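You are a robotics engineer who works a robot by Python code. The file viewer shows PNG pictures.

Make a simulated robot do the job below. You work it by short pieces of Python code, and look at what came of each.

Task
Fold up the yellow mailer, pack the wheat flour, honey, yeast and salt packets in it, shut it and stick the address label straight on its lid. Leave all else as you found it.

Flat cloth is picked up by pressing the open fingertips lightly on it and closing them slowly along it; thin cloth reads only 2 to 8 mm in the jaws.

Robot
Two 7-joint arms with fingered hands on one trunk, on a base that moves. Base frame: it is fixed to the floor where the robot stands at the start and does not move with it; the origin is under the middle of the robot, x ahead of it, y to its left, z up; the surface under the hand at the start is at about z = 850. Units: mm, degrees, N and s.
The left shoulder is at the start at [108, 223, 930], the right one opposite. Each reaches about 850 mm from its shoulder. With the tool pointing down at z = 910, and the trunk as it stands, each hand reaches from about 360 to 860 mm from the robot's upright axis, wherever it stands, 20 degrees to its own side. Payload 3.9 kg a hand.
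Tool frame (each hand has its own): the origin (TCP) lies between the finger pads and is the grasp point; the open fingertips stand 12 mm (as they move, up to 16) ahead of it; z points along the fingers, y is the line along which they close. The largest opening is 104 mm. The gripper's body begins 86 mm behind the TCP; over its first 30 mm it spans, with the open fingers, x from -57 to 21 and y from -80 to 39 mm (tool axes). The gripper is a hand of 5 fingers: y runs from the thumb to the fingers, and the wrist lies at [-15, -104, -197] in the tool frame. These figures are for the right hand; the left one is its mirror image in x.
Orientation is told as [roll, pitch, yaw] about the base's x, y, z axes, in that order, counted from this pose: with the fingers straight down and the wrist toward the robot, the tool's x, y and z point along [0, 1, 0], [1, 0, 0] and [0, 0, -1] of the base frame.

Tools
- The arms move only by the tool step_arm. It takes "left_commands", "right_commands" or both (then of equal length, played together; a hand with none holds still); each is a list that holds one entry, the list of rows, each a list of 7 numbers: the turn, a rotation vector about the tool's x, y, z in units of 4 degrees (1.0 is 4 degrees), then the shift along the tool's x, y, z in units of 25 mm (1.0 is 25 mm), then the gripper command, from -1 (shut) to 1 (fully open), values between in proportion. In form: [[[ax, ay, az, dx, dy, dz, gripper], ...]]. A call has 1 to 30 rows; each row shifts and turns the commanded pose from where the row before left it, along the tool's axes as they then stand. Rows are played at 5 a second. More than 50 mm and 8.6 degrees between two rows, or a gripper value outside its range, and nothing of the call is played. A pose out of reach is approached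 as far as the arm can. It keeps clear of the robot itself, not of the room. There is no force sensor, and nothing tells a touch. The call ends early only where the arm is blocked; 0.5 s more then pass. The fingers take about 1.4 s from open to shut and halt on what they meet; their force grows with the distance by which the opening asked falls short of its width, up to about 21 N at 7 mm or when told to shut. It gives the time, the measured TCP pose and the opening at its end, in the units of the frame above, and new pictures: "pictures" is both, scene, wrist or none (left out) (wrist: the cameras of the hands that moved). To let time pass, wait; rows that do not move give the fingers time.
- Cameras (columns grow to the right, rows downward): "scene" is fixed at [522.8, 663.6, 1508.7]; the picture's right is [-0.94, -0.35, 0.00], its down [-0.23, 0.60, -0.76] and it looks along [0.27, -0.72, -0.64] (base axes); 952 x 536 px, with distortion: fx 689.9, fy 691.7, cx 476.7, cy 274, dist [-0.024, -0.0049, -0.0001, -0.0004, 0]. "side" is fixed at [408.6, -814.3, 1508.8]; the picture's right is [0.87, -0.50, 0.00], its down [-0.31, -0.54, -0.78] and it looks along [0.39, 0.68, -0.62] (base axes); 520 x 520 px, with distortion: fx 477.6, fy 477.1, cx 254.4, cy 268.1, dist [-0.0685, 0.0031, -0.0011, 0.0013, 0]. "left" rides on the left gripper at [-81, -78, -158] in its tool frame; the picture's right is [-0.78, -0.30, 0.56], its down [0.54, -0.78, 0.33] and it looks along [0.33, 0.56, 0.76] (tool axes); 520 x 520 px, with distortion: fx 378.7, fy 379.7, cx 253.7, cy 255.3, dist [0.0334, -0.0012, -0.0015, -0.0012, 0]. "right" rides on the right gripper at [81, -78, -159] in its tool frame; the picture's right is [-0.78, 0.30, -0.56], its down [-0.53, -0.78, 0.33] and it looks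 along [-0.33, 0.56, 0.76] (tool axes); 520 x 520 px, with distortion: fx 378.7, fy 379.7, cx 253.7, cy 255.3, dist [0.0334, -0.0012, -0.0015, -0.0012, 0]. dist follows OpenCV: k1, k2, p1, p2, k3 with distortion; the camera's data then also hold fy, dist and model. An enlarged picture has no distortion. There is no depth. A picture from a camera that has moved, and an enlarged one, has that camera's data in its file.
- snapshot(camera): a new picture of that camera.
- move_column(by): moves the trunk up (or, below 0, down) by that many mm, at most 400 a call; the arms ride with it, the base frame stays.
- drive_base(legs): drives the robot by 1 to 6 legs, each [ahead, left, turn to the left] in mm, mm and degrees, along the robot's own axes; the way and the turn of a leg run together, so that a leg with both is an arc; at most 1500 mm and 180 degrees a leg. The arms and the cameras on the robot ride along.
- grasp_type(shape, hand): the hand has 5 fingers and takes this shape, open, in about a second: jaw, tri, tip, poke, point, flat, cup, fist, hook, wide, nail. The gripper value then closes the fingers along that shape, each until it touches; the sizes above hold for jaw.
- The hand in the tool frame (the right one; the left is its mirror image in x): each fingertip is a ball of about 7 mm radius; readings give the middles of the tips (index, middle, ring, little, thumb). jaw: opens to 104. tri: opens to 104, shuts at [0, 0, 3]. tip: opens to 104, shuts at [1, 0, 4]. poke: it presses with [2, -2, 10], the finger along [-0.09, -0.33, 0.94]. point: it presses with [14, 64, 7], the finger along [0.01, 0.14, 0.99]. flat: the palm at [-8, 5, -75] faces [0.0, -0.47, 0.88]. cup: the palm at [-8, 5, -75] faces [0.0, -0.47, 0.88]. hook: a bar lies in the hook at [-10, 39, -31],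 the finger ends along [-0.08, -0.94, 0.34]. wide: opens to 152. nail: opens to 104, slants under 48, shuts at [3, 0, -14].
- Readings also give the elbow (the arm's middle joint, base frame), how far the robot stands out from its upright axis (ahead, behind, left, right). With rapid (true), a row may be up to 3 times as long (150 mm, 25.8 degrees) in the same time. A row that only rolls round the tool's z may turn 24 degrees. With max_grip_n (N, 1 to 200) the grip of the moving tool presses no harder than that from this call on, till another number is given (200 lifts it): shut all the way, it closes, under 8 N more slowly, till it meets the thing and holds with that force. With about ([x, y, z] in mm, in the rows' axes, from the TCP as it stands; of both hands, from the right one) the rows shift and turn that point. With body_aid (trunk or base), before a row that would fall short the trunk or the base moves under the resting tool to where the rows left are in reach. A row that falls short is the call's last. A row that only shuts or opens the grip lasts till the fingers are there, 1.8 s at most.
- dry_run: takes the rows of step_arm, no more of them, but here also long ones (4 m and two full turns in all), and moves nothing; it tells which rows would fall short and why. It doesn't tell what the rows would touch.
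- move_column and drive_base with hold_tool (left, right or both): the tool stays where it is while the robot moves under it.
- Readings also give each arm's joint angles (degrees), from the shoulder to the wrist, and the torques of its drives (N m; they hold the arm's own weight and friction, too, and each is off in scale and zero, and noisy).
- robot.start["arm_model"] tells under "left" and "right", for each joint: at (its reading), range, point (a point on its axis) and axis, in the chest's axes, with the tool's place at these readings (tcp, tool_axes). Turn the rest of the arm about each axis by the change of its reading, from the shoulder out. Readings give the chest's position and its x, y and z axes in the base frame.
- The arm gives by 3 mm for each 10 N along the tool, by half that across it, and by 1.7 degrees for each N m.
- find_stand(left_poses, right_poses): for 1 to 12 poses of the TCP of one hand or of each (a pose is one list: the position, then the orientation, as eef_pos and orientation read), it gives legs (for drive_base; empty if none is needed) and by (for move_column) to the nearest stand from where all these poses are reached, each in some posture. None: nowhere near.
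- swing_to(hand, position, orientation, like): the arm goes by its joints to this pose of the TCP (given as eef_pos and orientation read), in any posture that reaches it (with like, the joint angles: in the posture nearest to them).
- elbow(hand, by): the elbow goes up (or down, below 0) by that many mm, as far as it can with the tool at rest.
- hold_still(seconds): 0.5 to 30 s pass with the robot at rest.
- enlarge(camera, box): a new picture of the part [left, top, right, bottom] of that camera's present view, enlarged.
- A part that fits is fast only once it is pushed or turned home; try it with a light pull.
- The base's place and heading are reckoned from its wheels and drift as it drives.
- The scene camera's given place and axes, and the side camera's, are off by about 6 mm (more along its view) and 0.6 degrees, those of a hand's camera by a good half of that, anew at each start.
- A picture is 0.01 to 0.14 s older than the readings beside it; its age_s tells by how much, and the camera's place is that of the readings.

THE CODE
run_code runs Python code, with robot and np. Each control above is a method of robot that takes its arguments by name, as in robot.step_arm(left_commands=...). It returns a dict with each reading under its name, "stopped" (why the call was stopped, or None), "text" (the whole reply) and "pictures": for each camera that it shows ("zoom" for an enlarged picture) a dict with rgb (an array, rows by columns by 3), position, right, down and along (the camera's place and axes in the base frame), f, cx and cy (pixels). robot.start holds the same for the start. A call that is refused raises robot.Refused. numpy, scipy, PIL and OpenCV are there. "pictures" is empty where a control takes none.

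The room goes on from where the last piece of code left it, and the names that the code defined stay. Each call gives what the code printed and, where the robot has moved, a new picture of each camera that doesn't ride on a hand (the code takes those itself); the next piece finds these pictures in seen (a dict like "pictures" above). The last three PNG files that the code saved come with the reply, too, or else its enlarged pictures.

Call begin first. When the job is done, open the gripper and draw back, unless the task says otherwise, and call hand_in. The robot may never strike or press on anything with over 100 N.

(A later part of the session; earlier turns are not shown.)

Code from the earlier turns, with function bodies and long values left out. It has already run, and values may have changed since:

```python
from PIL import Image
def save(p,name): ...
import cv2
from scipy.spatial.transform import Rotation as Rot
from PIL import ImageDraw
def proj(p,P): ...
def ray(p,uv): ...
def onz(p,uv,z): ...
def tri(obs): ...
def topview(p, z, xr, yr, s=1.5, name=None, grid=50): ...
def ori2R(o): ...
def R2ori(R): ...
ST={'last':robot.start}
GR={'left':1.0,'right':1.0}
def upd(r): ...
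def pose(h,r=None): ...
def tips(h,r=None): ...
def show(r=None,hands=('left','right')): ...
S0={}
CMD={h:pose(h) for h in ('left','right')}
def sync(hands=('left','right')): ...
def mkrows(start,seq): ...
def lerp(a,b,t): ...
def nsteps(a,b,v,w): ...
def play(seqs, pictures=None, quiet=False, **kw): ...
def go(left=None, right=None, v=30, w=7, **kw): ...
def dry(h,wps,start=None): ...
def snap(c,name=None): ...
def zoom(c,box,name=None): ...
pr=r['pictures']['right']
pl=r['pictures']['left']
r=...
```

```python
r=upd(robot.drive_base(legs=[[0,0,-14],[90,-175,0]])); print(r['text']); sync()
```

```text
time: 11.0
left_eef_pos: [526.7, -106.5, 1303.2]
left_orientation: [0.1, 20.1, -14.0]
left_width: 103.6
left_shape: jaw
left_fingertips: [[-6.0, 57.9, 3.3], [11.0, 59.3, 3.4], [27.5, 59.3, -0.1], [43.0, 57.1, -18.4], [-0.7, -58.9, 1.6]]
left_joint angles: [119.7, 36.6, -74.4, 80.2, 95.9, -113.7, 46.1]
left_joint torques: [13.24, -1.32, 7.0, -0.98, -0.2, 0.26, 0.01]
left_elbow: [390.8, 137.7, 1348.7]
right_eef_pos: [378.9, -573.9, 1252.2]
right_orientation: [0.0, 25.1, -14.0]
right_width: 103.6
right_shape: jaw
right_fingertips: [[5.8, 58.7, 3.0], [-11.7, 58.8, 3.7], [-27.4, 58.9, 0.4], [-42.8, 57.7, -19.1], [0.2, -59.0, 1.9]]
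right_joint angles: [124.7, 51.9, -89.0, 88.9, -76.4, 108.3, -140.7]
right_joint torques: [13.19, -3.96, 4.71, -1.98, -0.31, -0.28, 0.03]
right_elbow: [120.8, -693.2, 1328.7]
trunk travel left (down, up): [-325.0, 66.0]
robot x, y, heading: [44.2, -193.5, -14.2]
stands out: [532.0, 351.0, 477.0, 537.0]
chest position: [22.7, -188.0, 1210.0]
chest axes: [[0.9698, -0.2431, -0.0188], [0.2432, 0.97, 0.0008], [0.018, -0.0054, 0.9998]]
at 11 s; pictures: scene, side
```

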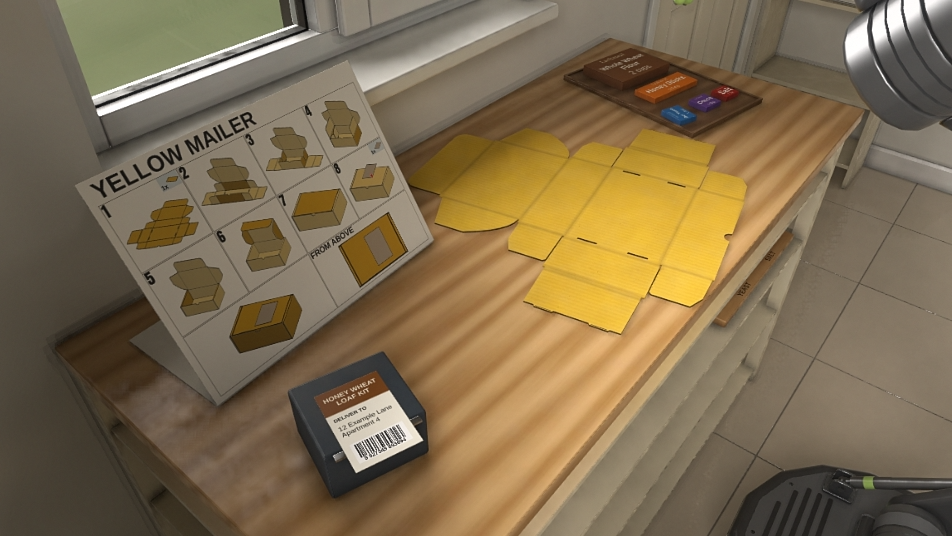

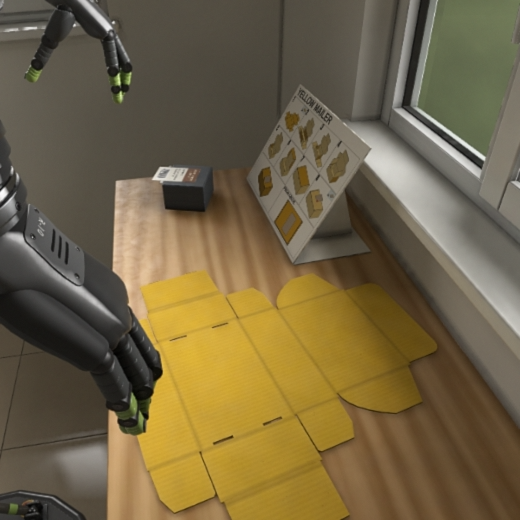

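```python
r=go(left=([380,150,1250],ori2R([0,0,-14])))
P=np.array([600,-200,1050.])
c=np.array(seen['scene']['position']); xax=(c-P)/np.linalg.norm(c-P)
yax=np.array([1,0,0.]); yax-=xax*(yax@xax); yax/=np.linalg.norm(yax); Rv=np.stack([xax,yax,np.cross(xax,yax)],1)
print(R2ori(Rv)); print(dry('right',[(P,Rv)]))
```

```text
left at [ 379.6  151.2 1250.2] [  0.1   0.  -14. ] err [-0.4  1.2  0.2] 0.1 deg w 103.6
[27.9 -2.1  4. ]
every row is in reach
right fingertips at the last pose, as now bent (base frame): [[658.0, -189.0, 1052.0], [660.0, -204.0, 1043.0], [661.0, -221.0, 1039.0], [660.0, -243.0, 1049.0], [541.0, -203.0, 1046.0]]
at 14 s; pictures: scene, side
```

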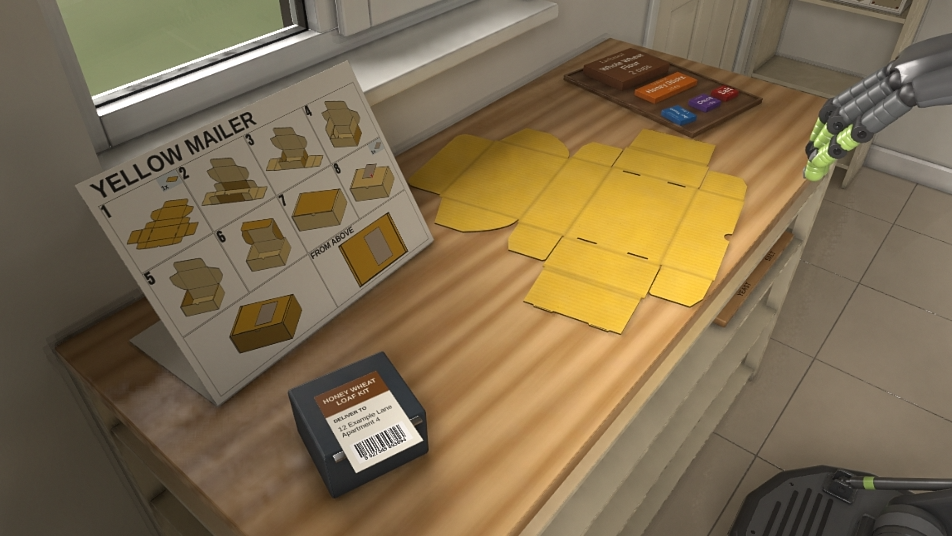

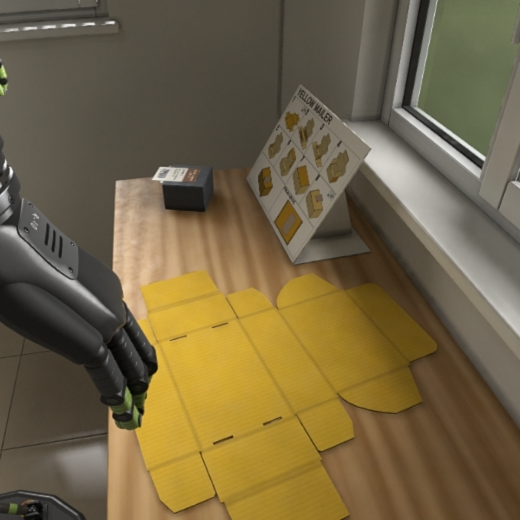

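```python
r=go(right=(P,Rv))
def planeview(p,O,U,V,ur,vr,s=2,grid=20):
    W=int((ur[1]-ur[0])*s); H=int((vr[1]-vr[0])*s)
    uu,vv=np.meshgrid(ur[0]+(np.arange(W)+.5)/s,vr[0]+(np.arange(H)+.5)/s)
    X=O+uu.reshape(-1,1)*U+vv.reshape(-1,1)*V
    uv=proj(p,X)
    im=cv2.remap(np.asarray(p['rgb']).astype(np.uint8),uv[:,0].reshape(H,W).astype(np.float32),uv[:,1].reshape(H,W).astype(np.float32),cv2.INTER_CUBIC)
    I=Image.fromarray(im); D=ImageDraw.Draw(I)
    if grid:
        for a in range(int(np.ceil(ur[0]/grid))*grid,int(ur[1])+1,grid):
            if a%(2*grid)==0: D.text(((a-ur[0])*s-8,2),str(a),fill=(0,255,255))
            for b in range(int(np.ceil(vr[0]/grid))*grid,int(vr[1])+1,grid):
                u=(a-ur[0])*s; v=(b-vr[0])*s
                D.line([u-1,v,u+1,v],fill=(255,0,0)); D.line([u,v-1,u,v+1],fill=(255,0,0))
        for b in range(int(np.ceil(vr[0]/grid))*grid,int(vr[1])+1,grid):
            if b%(2*grid)==0: D.text((2,(b-vr[0])*s-5),str(b),fill=(0,255,255))
    return I
def sheet(ims,cols,name):
    w=max(i.width for i in ims); h=max(i.height for i in ims)
    S=Image.new('RGB',(w*cols,h*((len(ims)+cols-1)//cols)))
    for k,i in enumerate(ims): S.paste(i,(w*(k%cols),h*(k//cols)))
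    S.save(name)
def grip(h,g,n=1,**kw):
    return play({h:[(*CMD[h],g)]*n},quiet=True,**kw)
def shape(h,s):
    r=upd(robot.grasp_type(shape=s,hand=h)); GR[h]=1.0; return r
HS={}
def handpic(tag):
    p,R=pose('right'); uv=proj(seen['scene'],p+R@[0,0,-80])[0]
    z=zoom('scene',[uv[0]-150,max(0,uv[1]-110),uv[0]+150,max(0,uv[1]-110)+220])
    I=planeview(z,p,R[:,1],R[:,2],(-150,130),(-220,40),1.7)
    ImageDraw.Draw(I).text((30,20),tag,fill=(255,255,255))
    HS[tag]=(ST['last']['right_fingertips'],ST['last']['right_width'],z,p,R); print(tag,HS[tag][:2]); return I
ims=[]
for s,gs in (('jaw',[1,0,-1]),('nail',[1,-0.3,-1]),('tip',[1,-1]),('poke',[1]),('point',[1]),('flat',[1,-1]),('hook',[1,-1]),('wide',[1]),('tri',[-1]),('fist',[1]),('cup',[1])):
    shape('right',s)
    for g in gs:
        if g!=1: grip('right',g)
        ims.append(handpic('%s %g'%(s,g)))
sheet(ims[:6],3,'a.png'); sheet(ims[6:12],3,'b.png'); sheet(ims[12:],3,'c.png')
```

```text
right at [ 598.9 -196.4 1049.1] [27.8 -1.9  4.2] err [-1.1  3.6 -0.9] 0.3 deg w 103.6
jaw 1 ([[5.8, 58.7, 3.0], [-11.7, 58.8, 3.7], [-27.4, 58.9, 0.4], [-42.8, 57.7, -19.1], [0.2, -59.0, 1.9]], 103.6)
jaw 0 ([[5.6, 33.8, 4.2], [-9.8, 32.7, 4.1], [-27.3, 34.5, -0.3], [-42.4, 36.6, -11.8], [0.3, -34.2, 3.8]], 51.6)
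jaw -1 ([[6.1, 4.2, 5.1], [-11.7, 2.9, 4.4], [-26.8, 3.9, 1.5], [-42.9, 5.5, -11.8], [0.1, -6.7, 3.0]], 0.0)
nail 1 ([[1.8, 53.4, 3.7], [-9.0, -6.0, -43.9], [-25.1, -8.0, -54.0], [-36.8, -9.5, -60.1], [-0.3, -55.3, 3.5]], 95.4)
nail -0.3 ([[2.2, 25.2, -14.0], [-9.3, -3.4, -46.9], [-25.3, -6.6, -55.3], [-36.4, -7.5, -61.4], [1.3, -26.0, -15.1]], 36.4)
nail -1 ([[4.1, 3.5, -14.5], [-9.3, -3.4, -46.9], [-25.3, -6.6, -55.3], [-36.0, -8.3, -62.0], [1.5, -7.9, -15.8]], 0.0)
tip 1 ([[-0.2, 53.0, 4.1], [-8.9, -3.9, -48.3], [-24.8, -6.4, -55.8], [-36.0, -7.5, -61.9], [-0.1, -58.4, 2.1]], 97.5)
tip -1 ([[3.0, 4.0, 4.1], [-8.9, -3.9, -48.3], [-24.6, -7.3, -55.4], [-36.0, -7.5, -61.9], [-0.3, -9.8, 2.3]], 0.0)
poke 1 ([[3.0, 4.0, 4.1], [-9.4, -2.8, -42.9], [-25.2, -6.8, -50.1], [-37.7, -8.7, -55.8], [9.4, 0.8, -38.1]], 0.0)
point 1 ([[13.2, 67.3, -2.4], [-10.3, -8.1, -51.7], [-25.0, -9.9, -58.4], [-37.3, -11.0, -60.9], [19.0, 32.1, -26.5]], 0.0)
flat 1 ([[12.7, 96.2, -24.2], [-10.2, 98.2, -11.0], [-32.2, 89.1, -14.6], [-56.6, 69.3, -29.0], [41.3, 56.5, -47.0]], 0.0)
flat -1 ([[12.5, 97.7, -26.2], [-11.0, 105.2, -19.4], [-32.6, 98.1, -24.5], [-54.5, 75.4, -35.7], [42.4, 56.4, -46.9]], 0.0)
hook 1 ([[8.0, 32.9, -15.6], [-11.1, 39.1, -9.6], [-28.4, 34.6, -15.6], [-48.0, 24.4, -27.4], [50.7, 49.1, -43.0]], 40.0)
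hook -1 ([[8.7, 3.6, -54.8], [-9.3, 3.1, -52.1], [-27.1, 0.1, -56.5], [-43.9, -2.0, -60.8], [39.2, 53.9, -43.9]], 0.9)
wide 1 ([[6.5, 76.4, -10.3], [-11.2, 80.0, -12.5], [-27.7, 79.4, -13.9], [-45.4, 70.4, -29.1], [6.2, -78.5, -10.1]], 126.9)
tri -1 ([[9.0, 49.3, 3.6], [-8.3, 4.1, 4.7], [-25.4, -7.0, -56.0], [-36.4, -7.9, -61.3], [0.9, -5.0, 2.6]], 18.9)
fist 1 ([[5.3, -6.2, -53.5], [-10.3, -8.6, -53.1], [-25.7, -10.5, -58.7], [-36.8, -10.6, -60.0], [19.8, 19.9, -19.4]], 0.2)
cup 1 ([[18.9, 93.9, -22.7], [-10.4, 103.3, -16.0], [-35.8, 93.5, -19.0], [-63.7, 69.9, -32.2], [54.2, 40.0, -34.0]], 45.0)
at 54 s; pictures: scene, side, a.png, b.png, c.png
```

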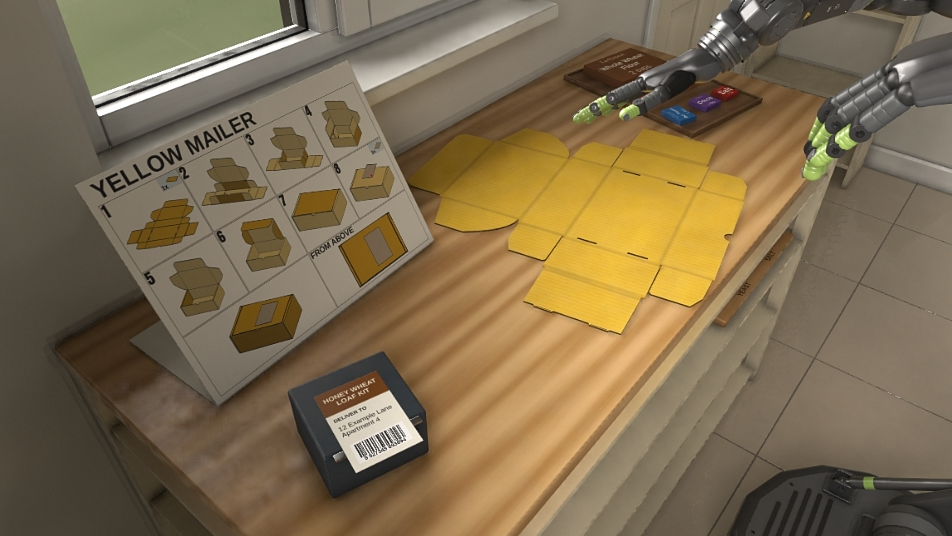

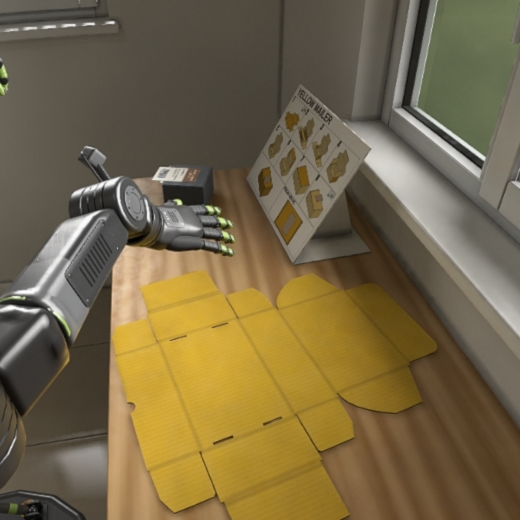

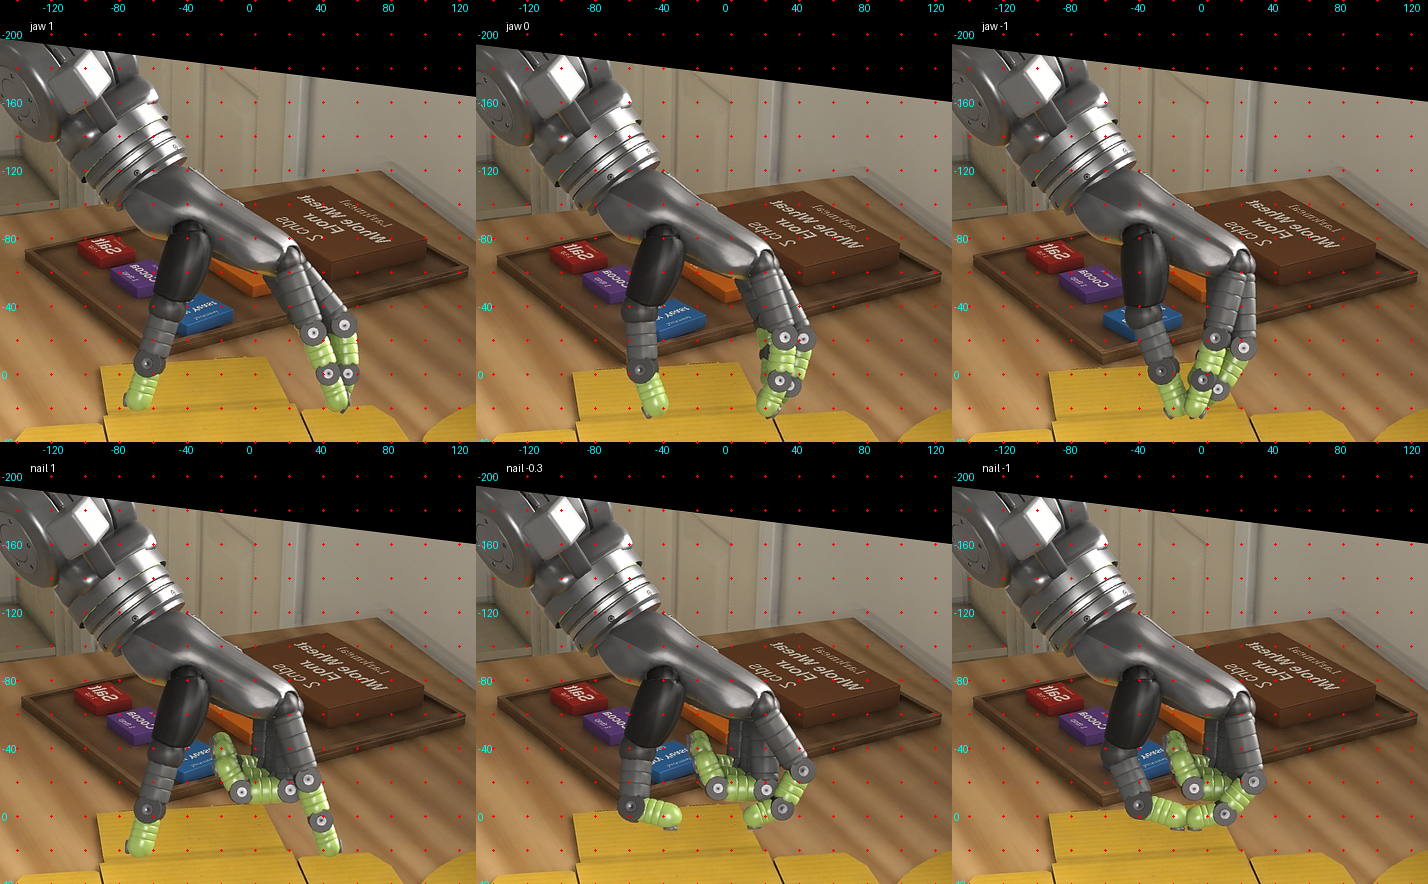

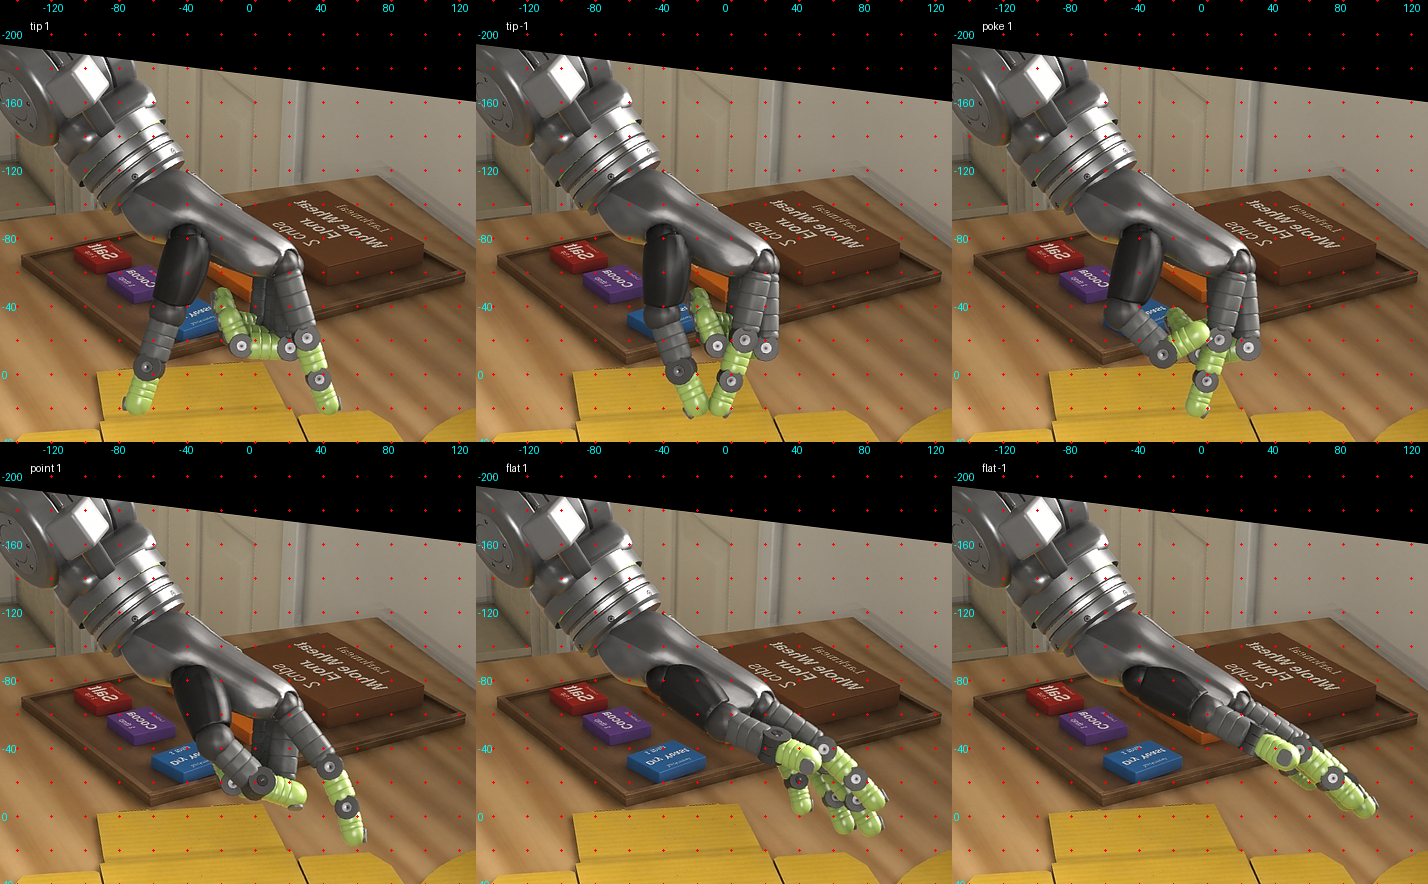

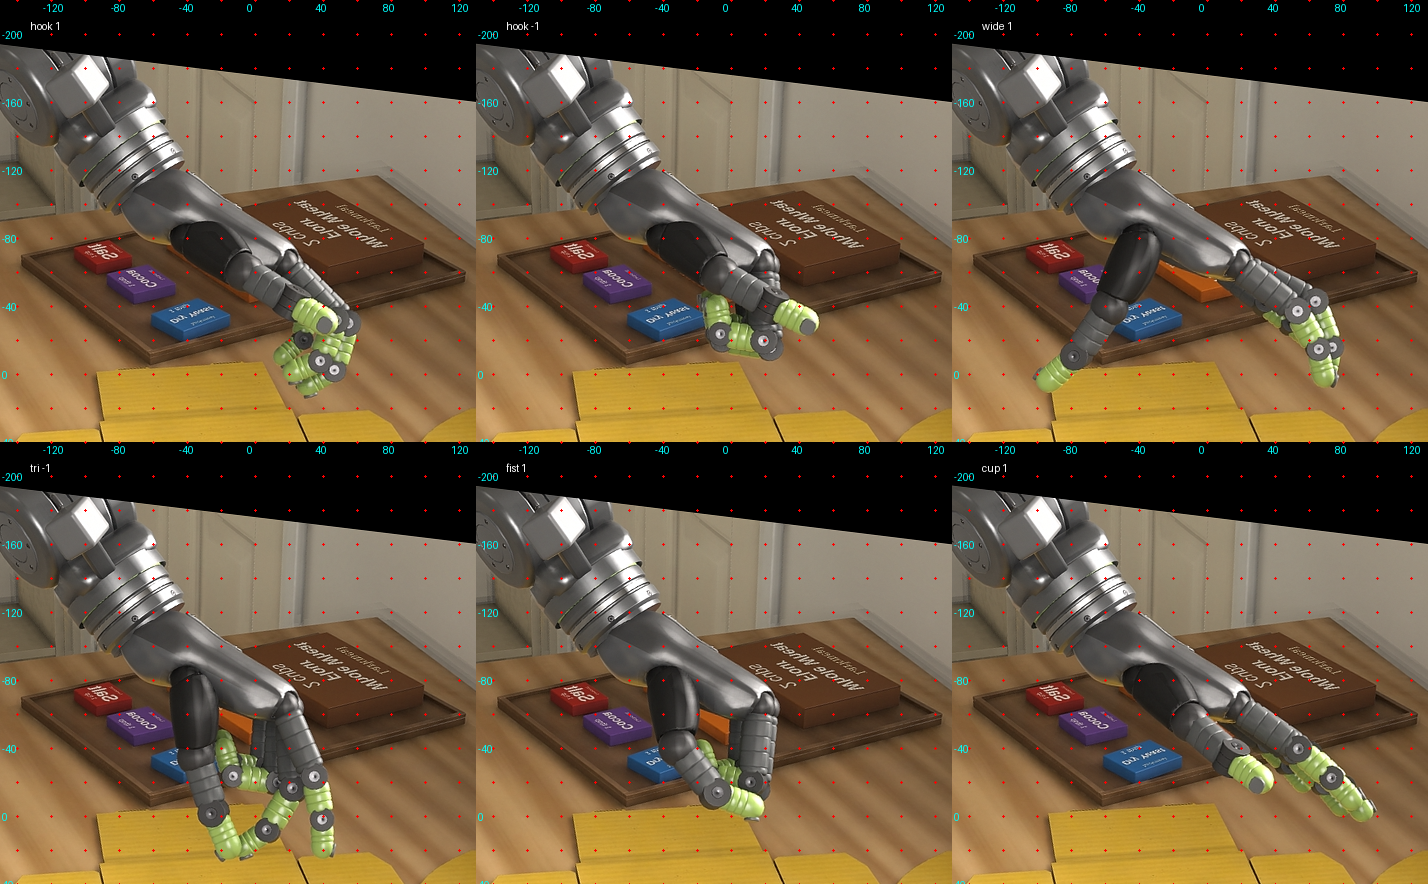

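```python
CAMP={'right':np.array([81,-78,-159.]),'left':np.array([-81,-78,-158.])}
def camaxes(h):
    p=snap(h); P_,R=pose(h)
    C=R.T@np.stack([p['right'],p['down'],p['along']],1)
    u,s,vt=np.linalg.svd(C); return u@vt
upd(robot.hold_still(seconds=0.5)); sync()
CAMR={h:camaxes(h) for h in CAMP}
def look(h,campos,target,yaw=None,ref=None):
    # tool pose with the camera at campos looking at target; least rotation from ref
    ref=ori2R([0,0,-14 if yaw is None else yaw]) if ref is None else ref
    a=ref@CAMR[h][:,2]; b=np.array(target,float)-campos; b/=np.linalg.norm(b)
    ax=np.cross(a,b); ang=np.arctan2(np.linalg.norm(ax),a@b)
    R=Rot.from_rotvec(ax/np.linalg.norm(ax)*ang).as_matrix()@ref
    return np.array(campos,float)-R@CAMP[h],R
shape('right','fist'); shape('left','fist')
for h,cp,tg,yaw in (('right',[560,-380,1330],[650,-350,850],30),('right',[560,-450,1300],[650,-400,850],0),('left',[600,-150,1300],[650,-300,850],-50)):
    p,R=look(h,np.array(cp,float),tg,yaw); print(h,p,R2ori(R),dry(h,[(p,R)])[:200])
```

```text
right [ 575.3 -397.2 1136.6] [19.6 23.2 36.6] right hand would fall short: row 1 (row 1: joint 7 at its end (1 is at the shoulder); short by 53.0 mm and 11.0 degrees; another posture of the arm reaches the last pose; with body_aid the robot looks
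right [ 566.6 -445.4 1105.4] [28.  21.4 13.3] every row is in reach
right fingertips at the last pose, as now bent (base frame): [[584.0, -464.0, 1156.0], [583.0, -477.0, 1150.0], [584.0, -494.0, 1148.0], [585.0, -507.0, 1147.0], [589.0, -431.0, 
left [ 614.6 -177.2 1108.5] [-26.8  14.6 -64.1] every row is in reach
left fingertips at the last pose, as now bent (base frame): [[633.0, -178.0, 1157.0], [646.0, -167.0, 1155.0], [658.0, -158.0, 1152.0], [669.0, -150.0, 1150.0], [614.0, -221.0, 1
at 58 s; pictures: scene, side
```

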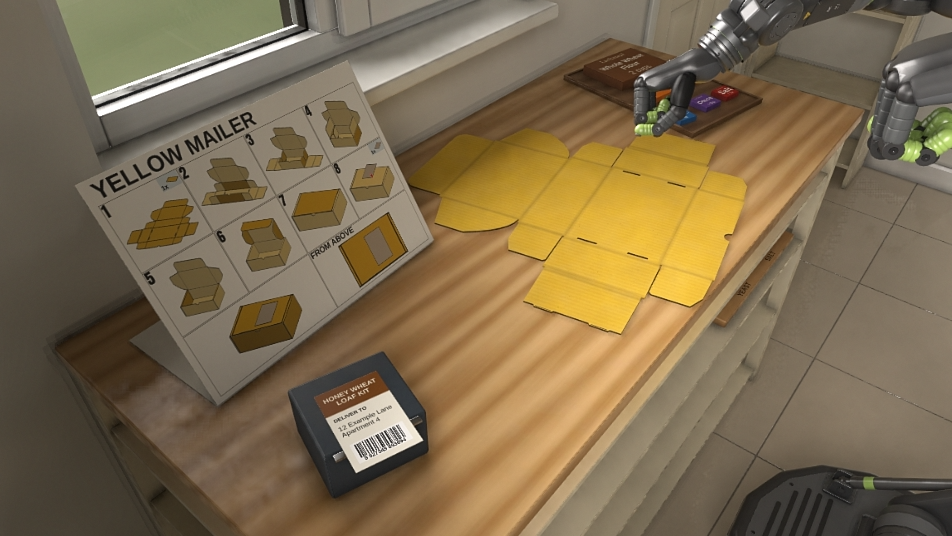

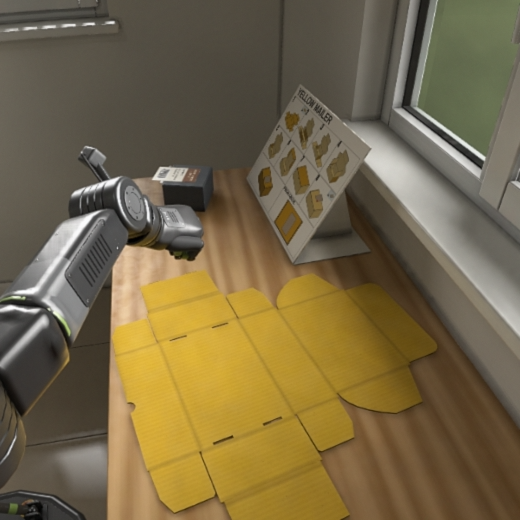

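```python
AM=robot.start['arm_model']
from scipy.optimize import least_squares
def chest(r=None):
    r=r or ST['last']; return np.array(r['chest position'],float),np.array(r['chest axes'],float).T
def fk(h,q,ch=None,full=False):
    m=AM[h]; R=np.eye(3); t=np.zeros(3); pts=[]
    for i in range(7):
        a=np.array(m['axis'][i]); a=a/np.linalg.norm(a); p=np.array(m['point'][i])
        pts.append(R@p+t)
        Ri=Rot.from_rotvec(a*np.radians(q[i]-m['at'][i])).as_matrix()
        t=t+R@(p-Ri@p); R=R@Ri
    c,C=ch or chest()
    P=c+C@(R@np.array(m['tcp'])+t); RR=C@R@np.array(m['tool_axes']).T
    if full: return P,RR,c+np.array(pts)@C.T
    return P,RR
for h in ('left','right'):
    P_,R_,pts=fk(h,ST['last'][h+'_joint angles'],full=True); p,R=pose(h)
    print(h,P_-p,np.degrees(Rot.from_matrix(R.T@R_).magnitude()),pts, ST['last'][h+'_elbow'])
    print(fk(h,[0,0,0,0,0,0,0],(np.zeros(3),np.eye(3)),True))
def ik(h,p,R,q0=None,ch=None,wq=0.02):
    q0=np.array(q0 if q0 is not None else ST['last'][h+'_joint angles'],float); rg=np.array(AM[h]['range'])
    q0=np.clip(q0,rg[:,0]+1,rg[:,1]-1); mid=rg.mean(1); half=(rg[:,1]-rg[:,0])/2
    def f(q):
        P,RR=fk(h,q,ch)
        return np.concatenate([P-p,np.degrees(Rot.from_matrix(R.T@RR).as_rotvec())*3,wq*(q-q0),1.5*((q-mid)/half)**5])
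    s=least_squares(f,q0,bounds=(rg[:,0],rg[:,1]),max_nfev=60)
    e=s.fun; return s.x,np.linalg.norm(e[:3]),np.linalg.norm(e[3:6])/3
show()
```

```text
left [-2.7  0.6  1. ] 0.2417895915603563 [[  94.8  -43.8 1208.6]
 [ 111.7   23.6 1208.4]
 [ 129.2  120.1 1202.2]
 [ 179.4  344.8 1205.2]
 [ 217.   307.1 1288.3]
 [ 279.9  192.6 1447.2]
 [ 312.2  184.6 1403.5]] [181.4, 340.0, 1208.4]
(array([   4.2,  208. , -850.7]), array([[ 0. ,  0.8, -0.6],
       [ 1. , -0. , -0. ],
       [-0. , -0.6, -0.8]]), array([[  36.7,  154. ,   -0.2],
       [  36.7,  223.5,   -0.2],
       [  37. ,  223.4,  -98.5],
       [  57.7,  223.3, -327.8],
       [  38.1,  223.3, -424.6],
       [  38.8,  223.2, -630.2],
       [  39. ,  223.1, -685.2]]))
right [-2.9  0.8 -0.1] 0.17021761176627698 [[  20.2 -341.7 1209.3]
 [   3.2 -409.1 1209.5]
 [  90.  -455.1 1212.4]
 [ 302.  -544.7 1218.5]
 [ 375.  -477.9 1217.8]
 [ 495.6 -311.5 1214.9]
 [ 528.4 -288.7 1177.3]] [304.1, -551.2, 1215.4]
(array([   4.3, -207.9, -850.6]), array([[ 0. ,  0.8, -0.6],
       [ 1. , -0. , -0. ],
       [-0. , -0.6, -0.8]]), array([[  36.7, -153.1,   -0.1],
       [  36.7, -222.6,   -0. ],
       [  37.1, -222.6,  -98.3],
       [  57.8, -222.8, -327.6],
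       [  38.2, -222.8, -424.5],
       [  38.9, -222.8, -630.1],
       [  39. , -222.9, -685. ]]))
t 58.0 stopped: None base [44.2, -193.3, -14.2] chest [21.8, -184.3, 1209.8]
  left [381.4, 152.1, 1249.5] [0.1, -0.1, -14.0] w 0.0 fist q [133.1, 95.2, -70.5, 122.8, 103.2, -110.7, 29.9] elb [181.4, 340.0, 1208.4]
  right [600.9, -199.4, 1051.2] [27.9, -1.9, 4.1] w 0.1 fist q [92.5, 13.8, -91.3, 82.0, -107.8, 45.8, -112.9] elb [304.1, -551.2, 1215.4]
at 58 s; pictures: none, as the robot has not moved
```

```python
def swing(h,p,R,like=None):
    kw={} if like is None else {'like':[float(x) for x in like]}
    r=upd(robot.swing_to(hand=h,position=[float(x) for x in p],orientation=[float(x) for x in R2ori(R)],**kw))
    sync([h]); print(h,r['stopped'],r[h+'_eef_pos'],r[h+'_orientation'],r[h+'_joint angles']); return r
go(right=([600,-300,1150],ori2R([30,-10,4])))
p,R=look('right',np.array([560,-450,1330.]),[650,-400,850],0)
q,e1,e2=ik('right',p,R,[95,30,-80,85,80,-60,60]); print(q,e1,e2)
swing('right',p,R,q)
V=[]
def view(h,name=None):
    p=snap(h,name); p['h']=h; p['pose']=pose(h); return p
V.append(view('right','a.png'))
```

```text
right at [ 597.7 -299.8 1150. ] [ 30.1 -10.1   3.7] err [-2.3  0.2  0. ] 0.3 deg w 0.1
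[ 96.5  24.7 -74.2  51.6 104.7 -89.3  16.7] 0.01285834922413091 0.007979471980735228
right None [564.6, -445.4, 1135.3] [27.6, 22.3, 13.0] [95.5, 24.9, -70.7, 53.1, 102.0, -90.8, 18.0]
at 65 s; pictures: scene, side, a.png
```

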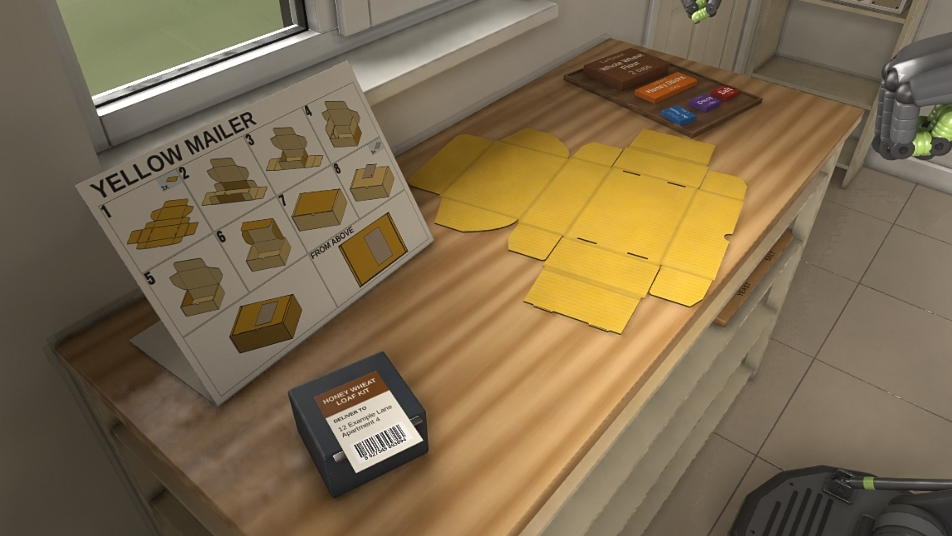

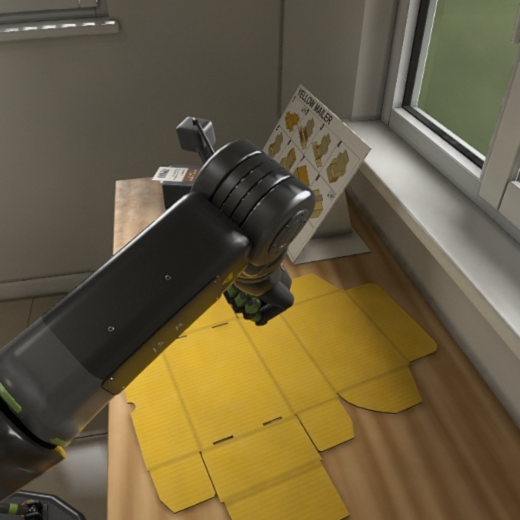

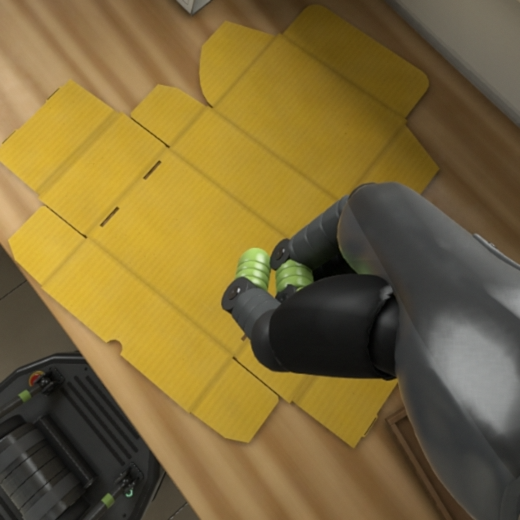

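```python
def reach(h,p,R):
    t=dry(h,[(p,R)]); ok=t.startswith('every row')
    if not ok: print(h,'NOT OK',t[:260])
    return ok
for cp,tg,yaw in (([560,-620,1280],[650,-560,850],0),([450,-560,1200],[640,-420,850],10),([620,-330,1200],[700,-330,850],50),([420,-330,1250],[640,-330,850],-10),([600,-560,1150],[620,-450,850],40)):
    p,R=look('right',np.array(cp,float),tg,yaw)
    if reach('right',p,R):
        go(right=(p,R)); upd(robot.hold_still(seconds=0.5)); V.append(view('right'))
go(right=([330,-650,1150],ori2R([0,0,-14])))
for cp,tg,yaw in (([560,-60,1330],[660,-200,850],-30),([600,-200,1280],[700,-330,850],-50),([450,-100,1200],[640,-250,850],-30),([640,-120,1180],[620,-220,850],-70),([450,-250,1250],[640,-330,850],-20)):
    p,R=look('left',np.array(cp,float),tg,yaw)
    if reach('left',p,R):
        go(left=(p,R)); upd(robot.hold_still(seconds=0.5)); V.append(view('left'))
sheet([Image.fromarray(v['rgb']) for v in V[:6]],3,'a.png'); sheet([Image.fromarray(v['rgb']) for v in V[6:]],3,'b.png')
```

```text
right NOT OK right hand would fall short: row 1 (row 1: the arm is stretched; short by 15.0 mm and 0.0 degrees; no clear posture reaches the last pose from here; it does with the base 100.0 mm ahead and 0.0 to the left; it does with the tool turned by [-9.0, -12.0, -1.0] d
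right at [ 514.  -518.3 1021.5] [28.5 -0.1 28.7] err [-1.4 -0.7 -0. ] 0.4 deg w 0.1
right NOT OK right hand would fall short: row 1 (row 1: the arm is stretched; short by 56.0 mm and 11.0 degrees; no clear posture reaches the last pose from here; it does with the base 100.0 mm ahead and 0.0 to the left; it does with the tool turned by [2.0, -29.0, 5.0] de
right at [ 482.  -343.7 1065.9] [22.   4.9  3.4] err [-1.  -1.3 -0.3] 0.2 deg w 0.1
right NOT OK right hand would fall short: row 1 (row 1: the arm is stretched; short by 57.0 mm and 13.0 degrees; no clear posture reaches the last pose from here; it does with the base 100.0 mm ahead and 0.0 to the left and the trunk moved by -150.0; with body_aid the robo
right at [ 329.1 -650.8 1149.2] [  0.3  -0.1 -14. ] err [-0.9 -0.8 -0.8] 0.3 deg w 0.1
left at [ 581.   -85.6 1139.5] [-27.9  14.2 -44.8] err [-0.3 -2.1  0.8] 0.2 deg w 0.0
left at [ 635.1 -222.  1091.4] [-20.4  12.9 -60.2] err [-0.7 -0.9  0.8] 0.3 deg w 0.0
left at [ 522.7 -142.5 1025.5] [-19.8  -0.9 -43.9] err [-0.6 -2.9  0.6] 0.2 deg w 0.0
left NOT OK left hand would fall short: row 1 (row 1: the arm is stretched; short by 4.0 mm and 1.0 degrees; the last pose is in reach with the trunk moved by -50.0 mm; with body_aid the robot looks for a place from which the rows are in reach)
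left fingertips at the last
left at [ 509.8 -260.7 1067.8] [-19.4   6.6 -31.4] err [-1.3 -2.3  1.7] 0.4 deg w 0.0
at 84 s; pictures: scene, side, a.png, b.png
```

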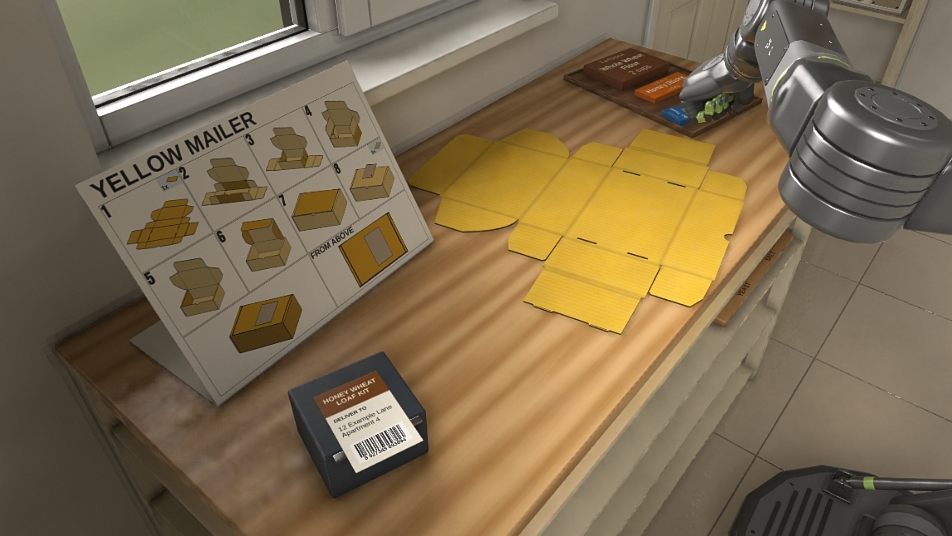

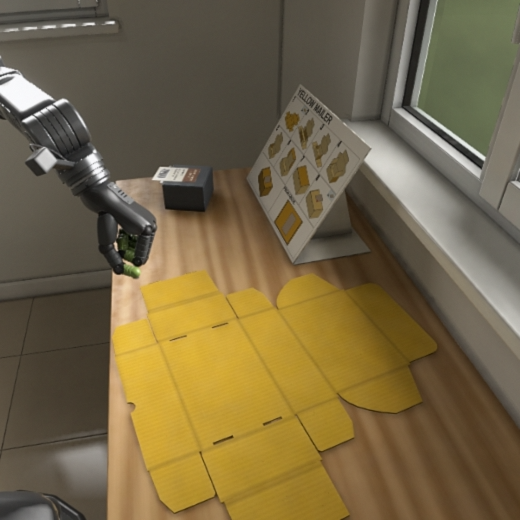

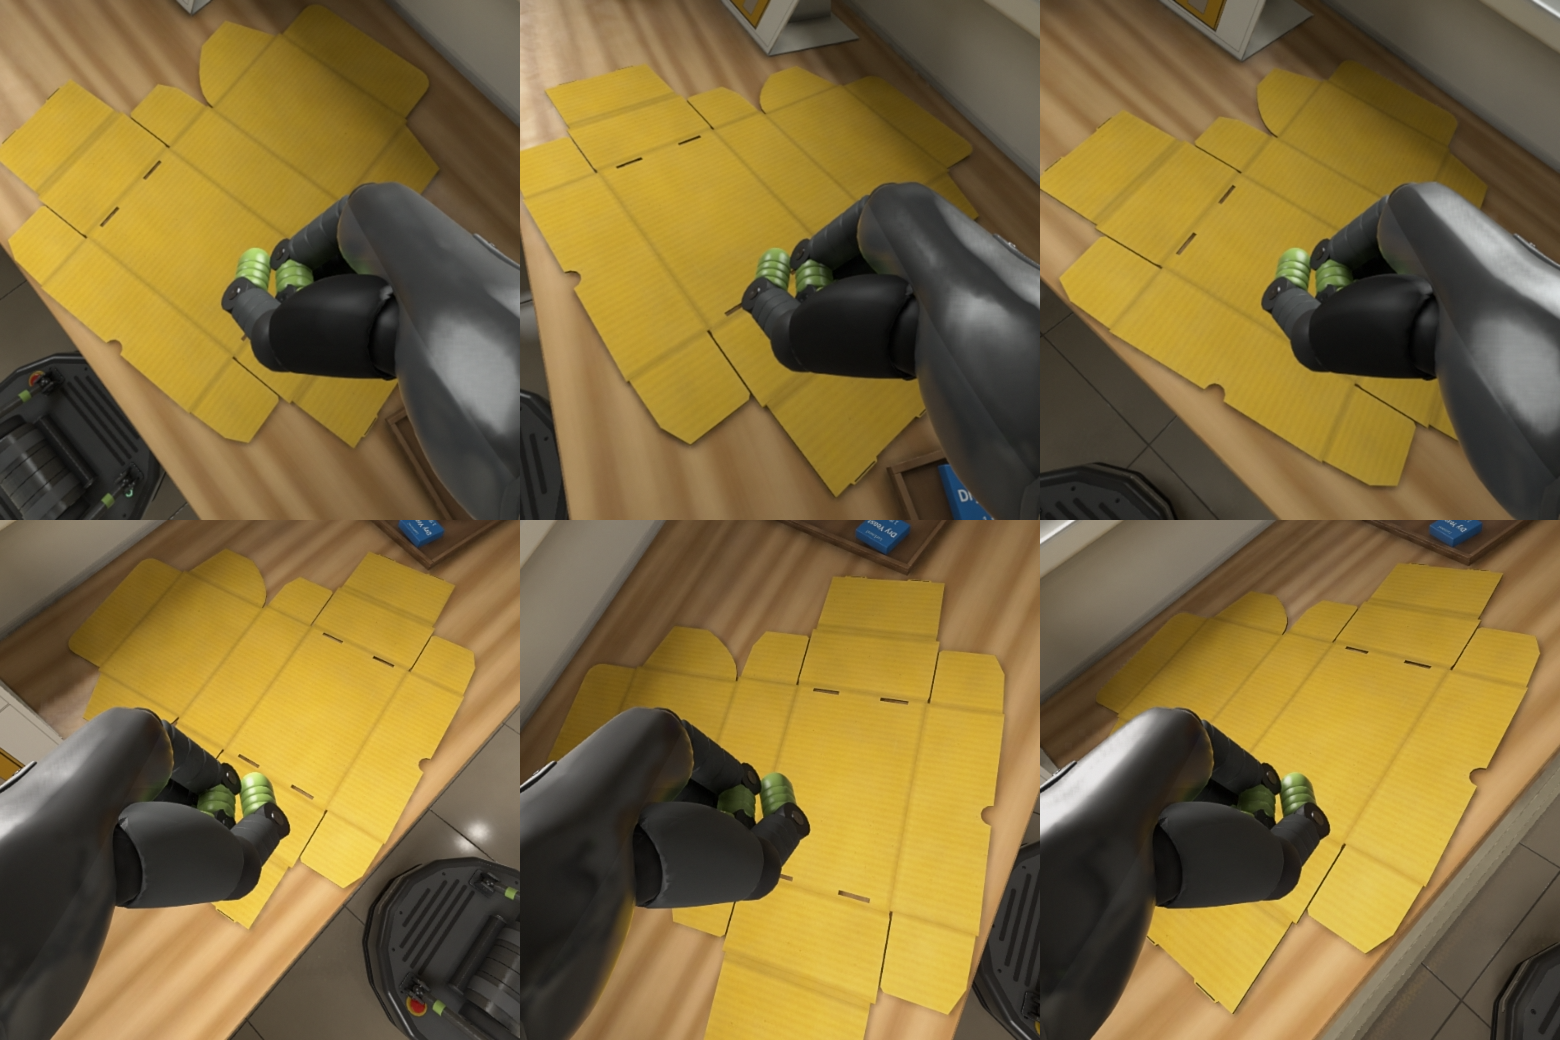

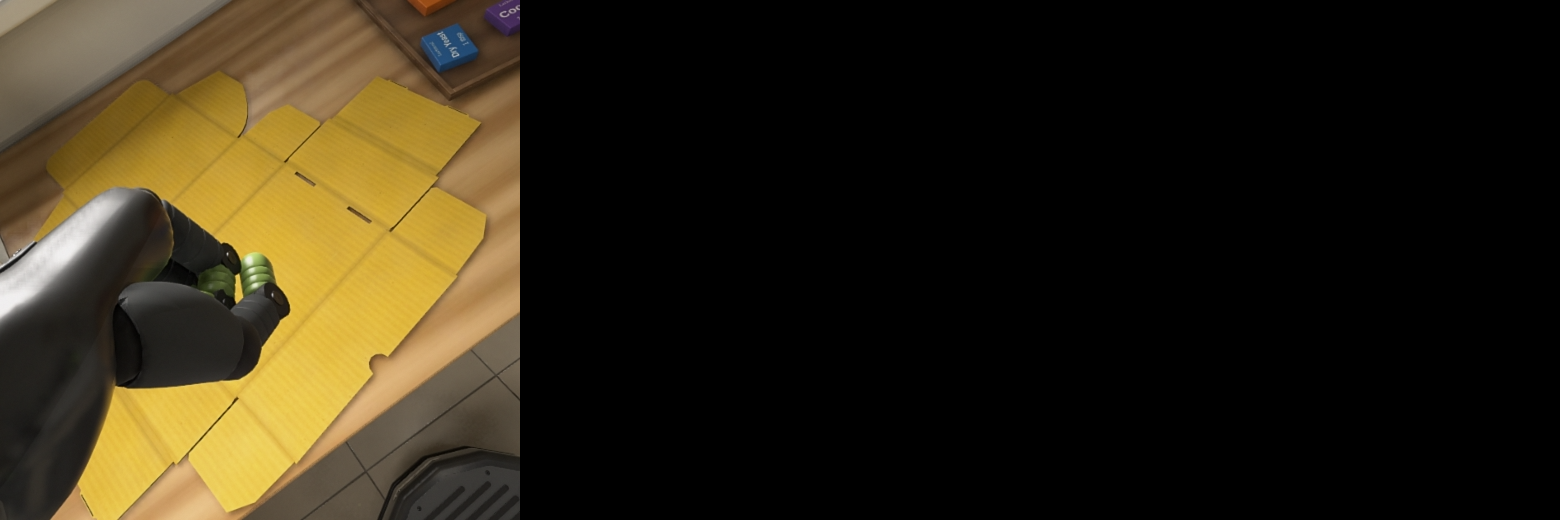

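```python
topview(V[0],853,(420,1040),(-660,0),2,'a.png'); topview(V[3],853,(420,1040),(-660,0),2,'b.png')
```

```text
at 84 s; pictures: a.png, b.png
```

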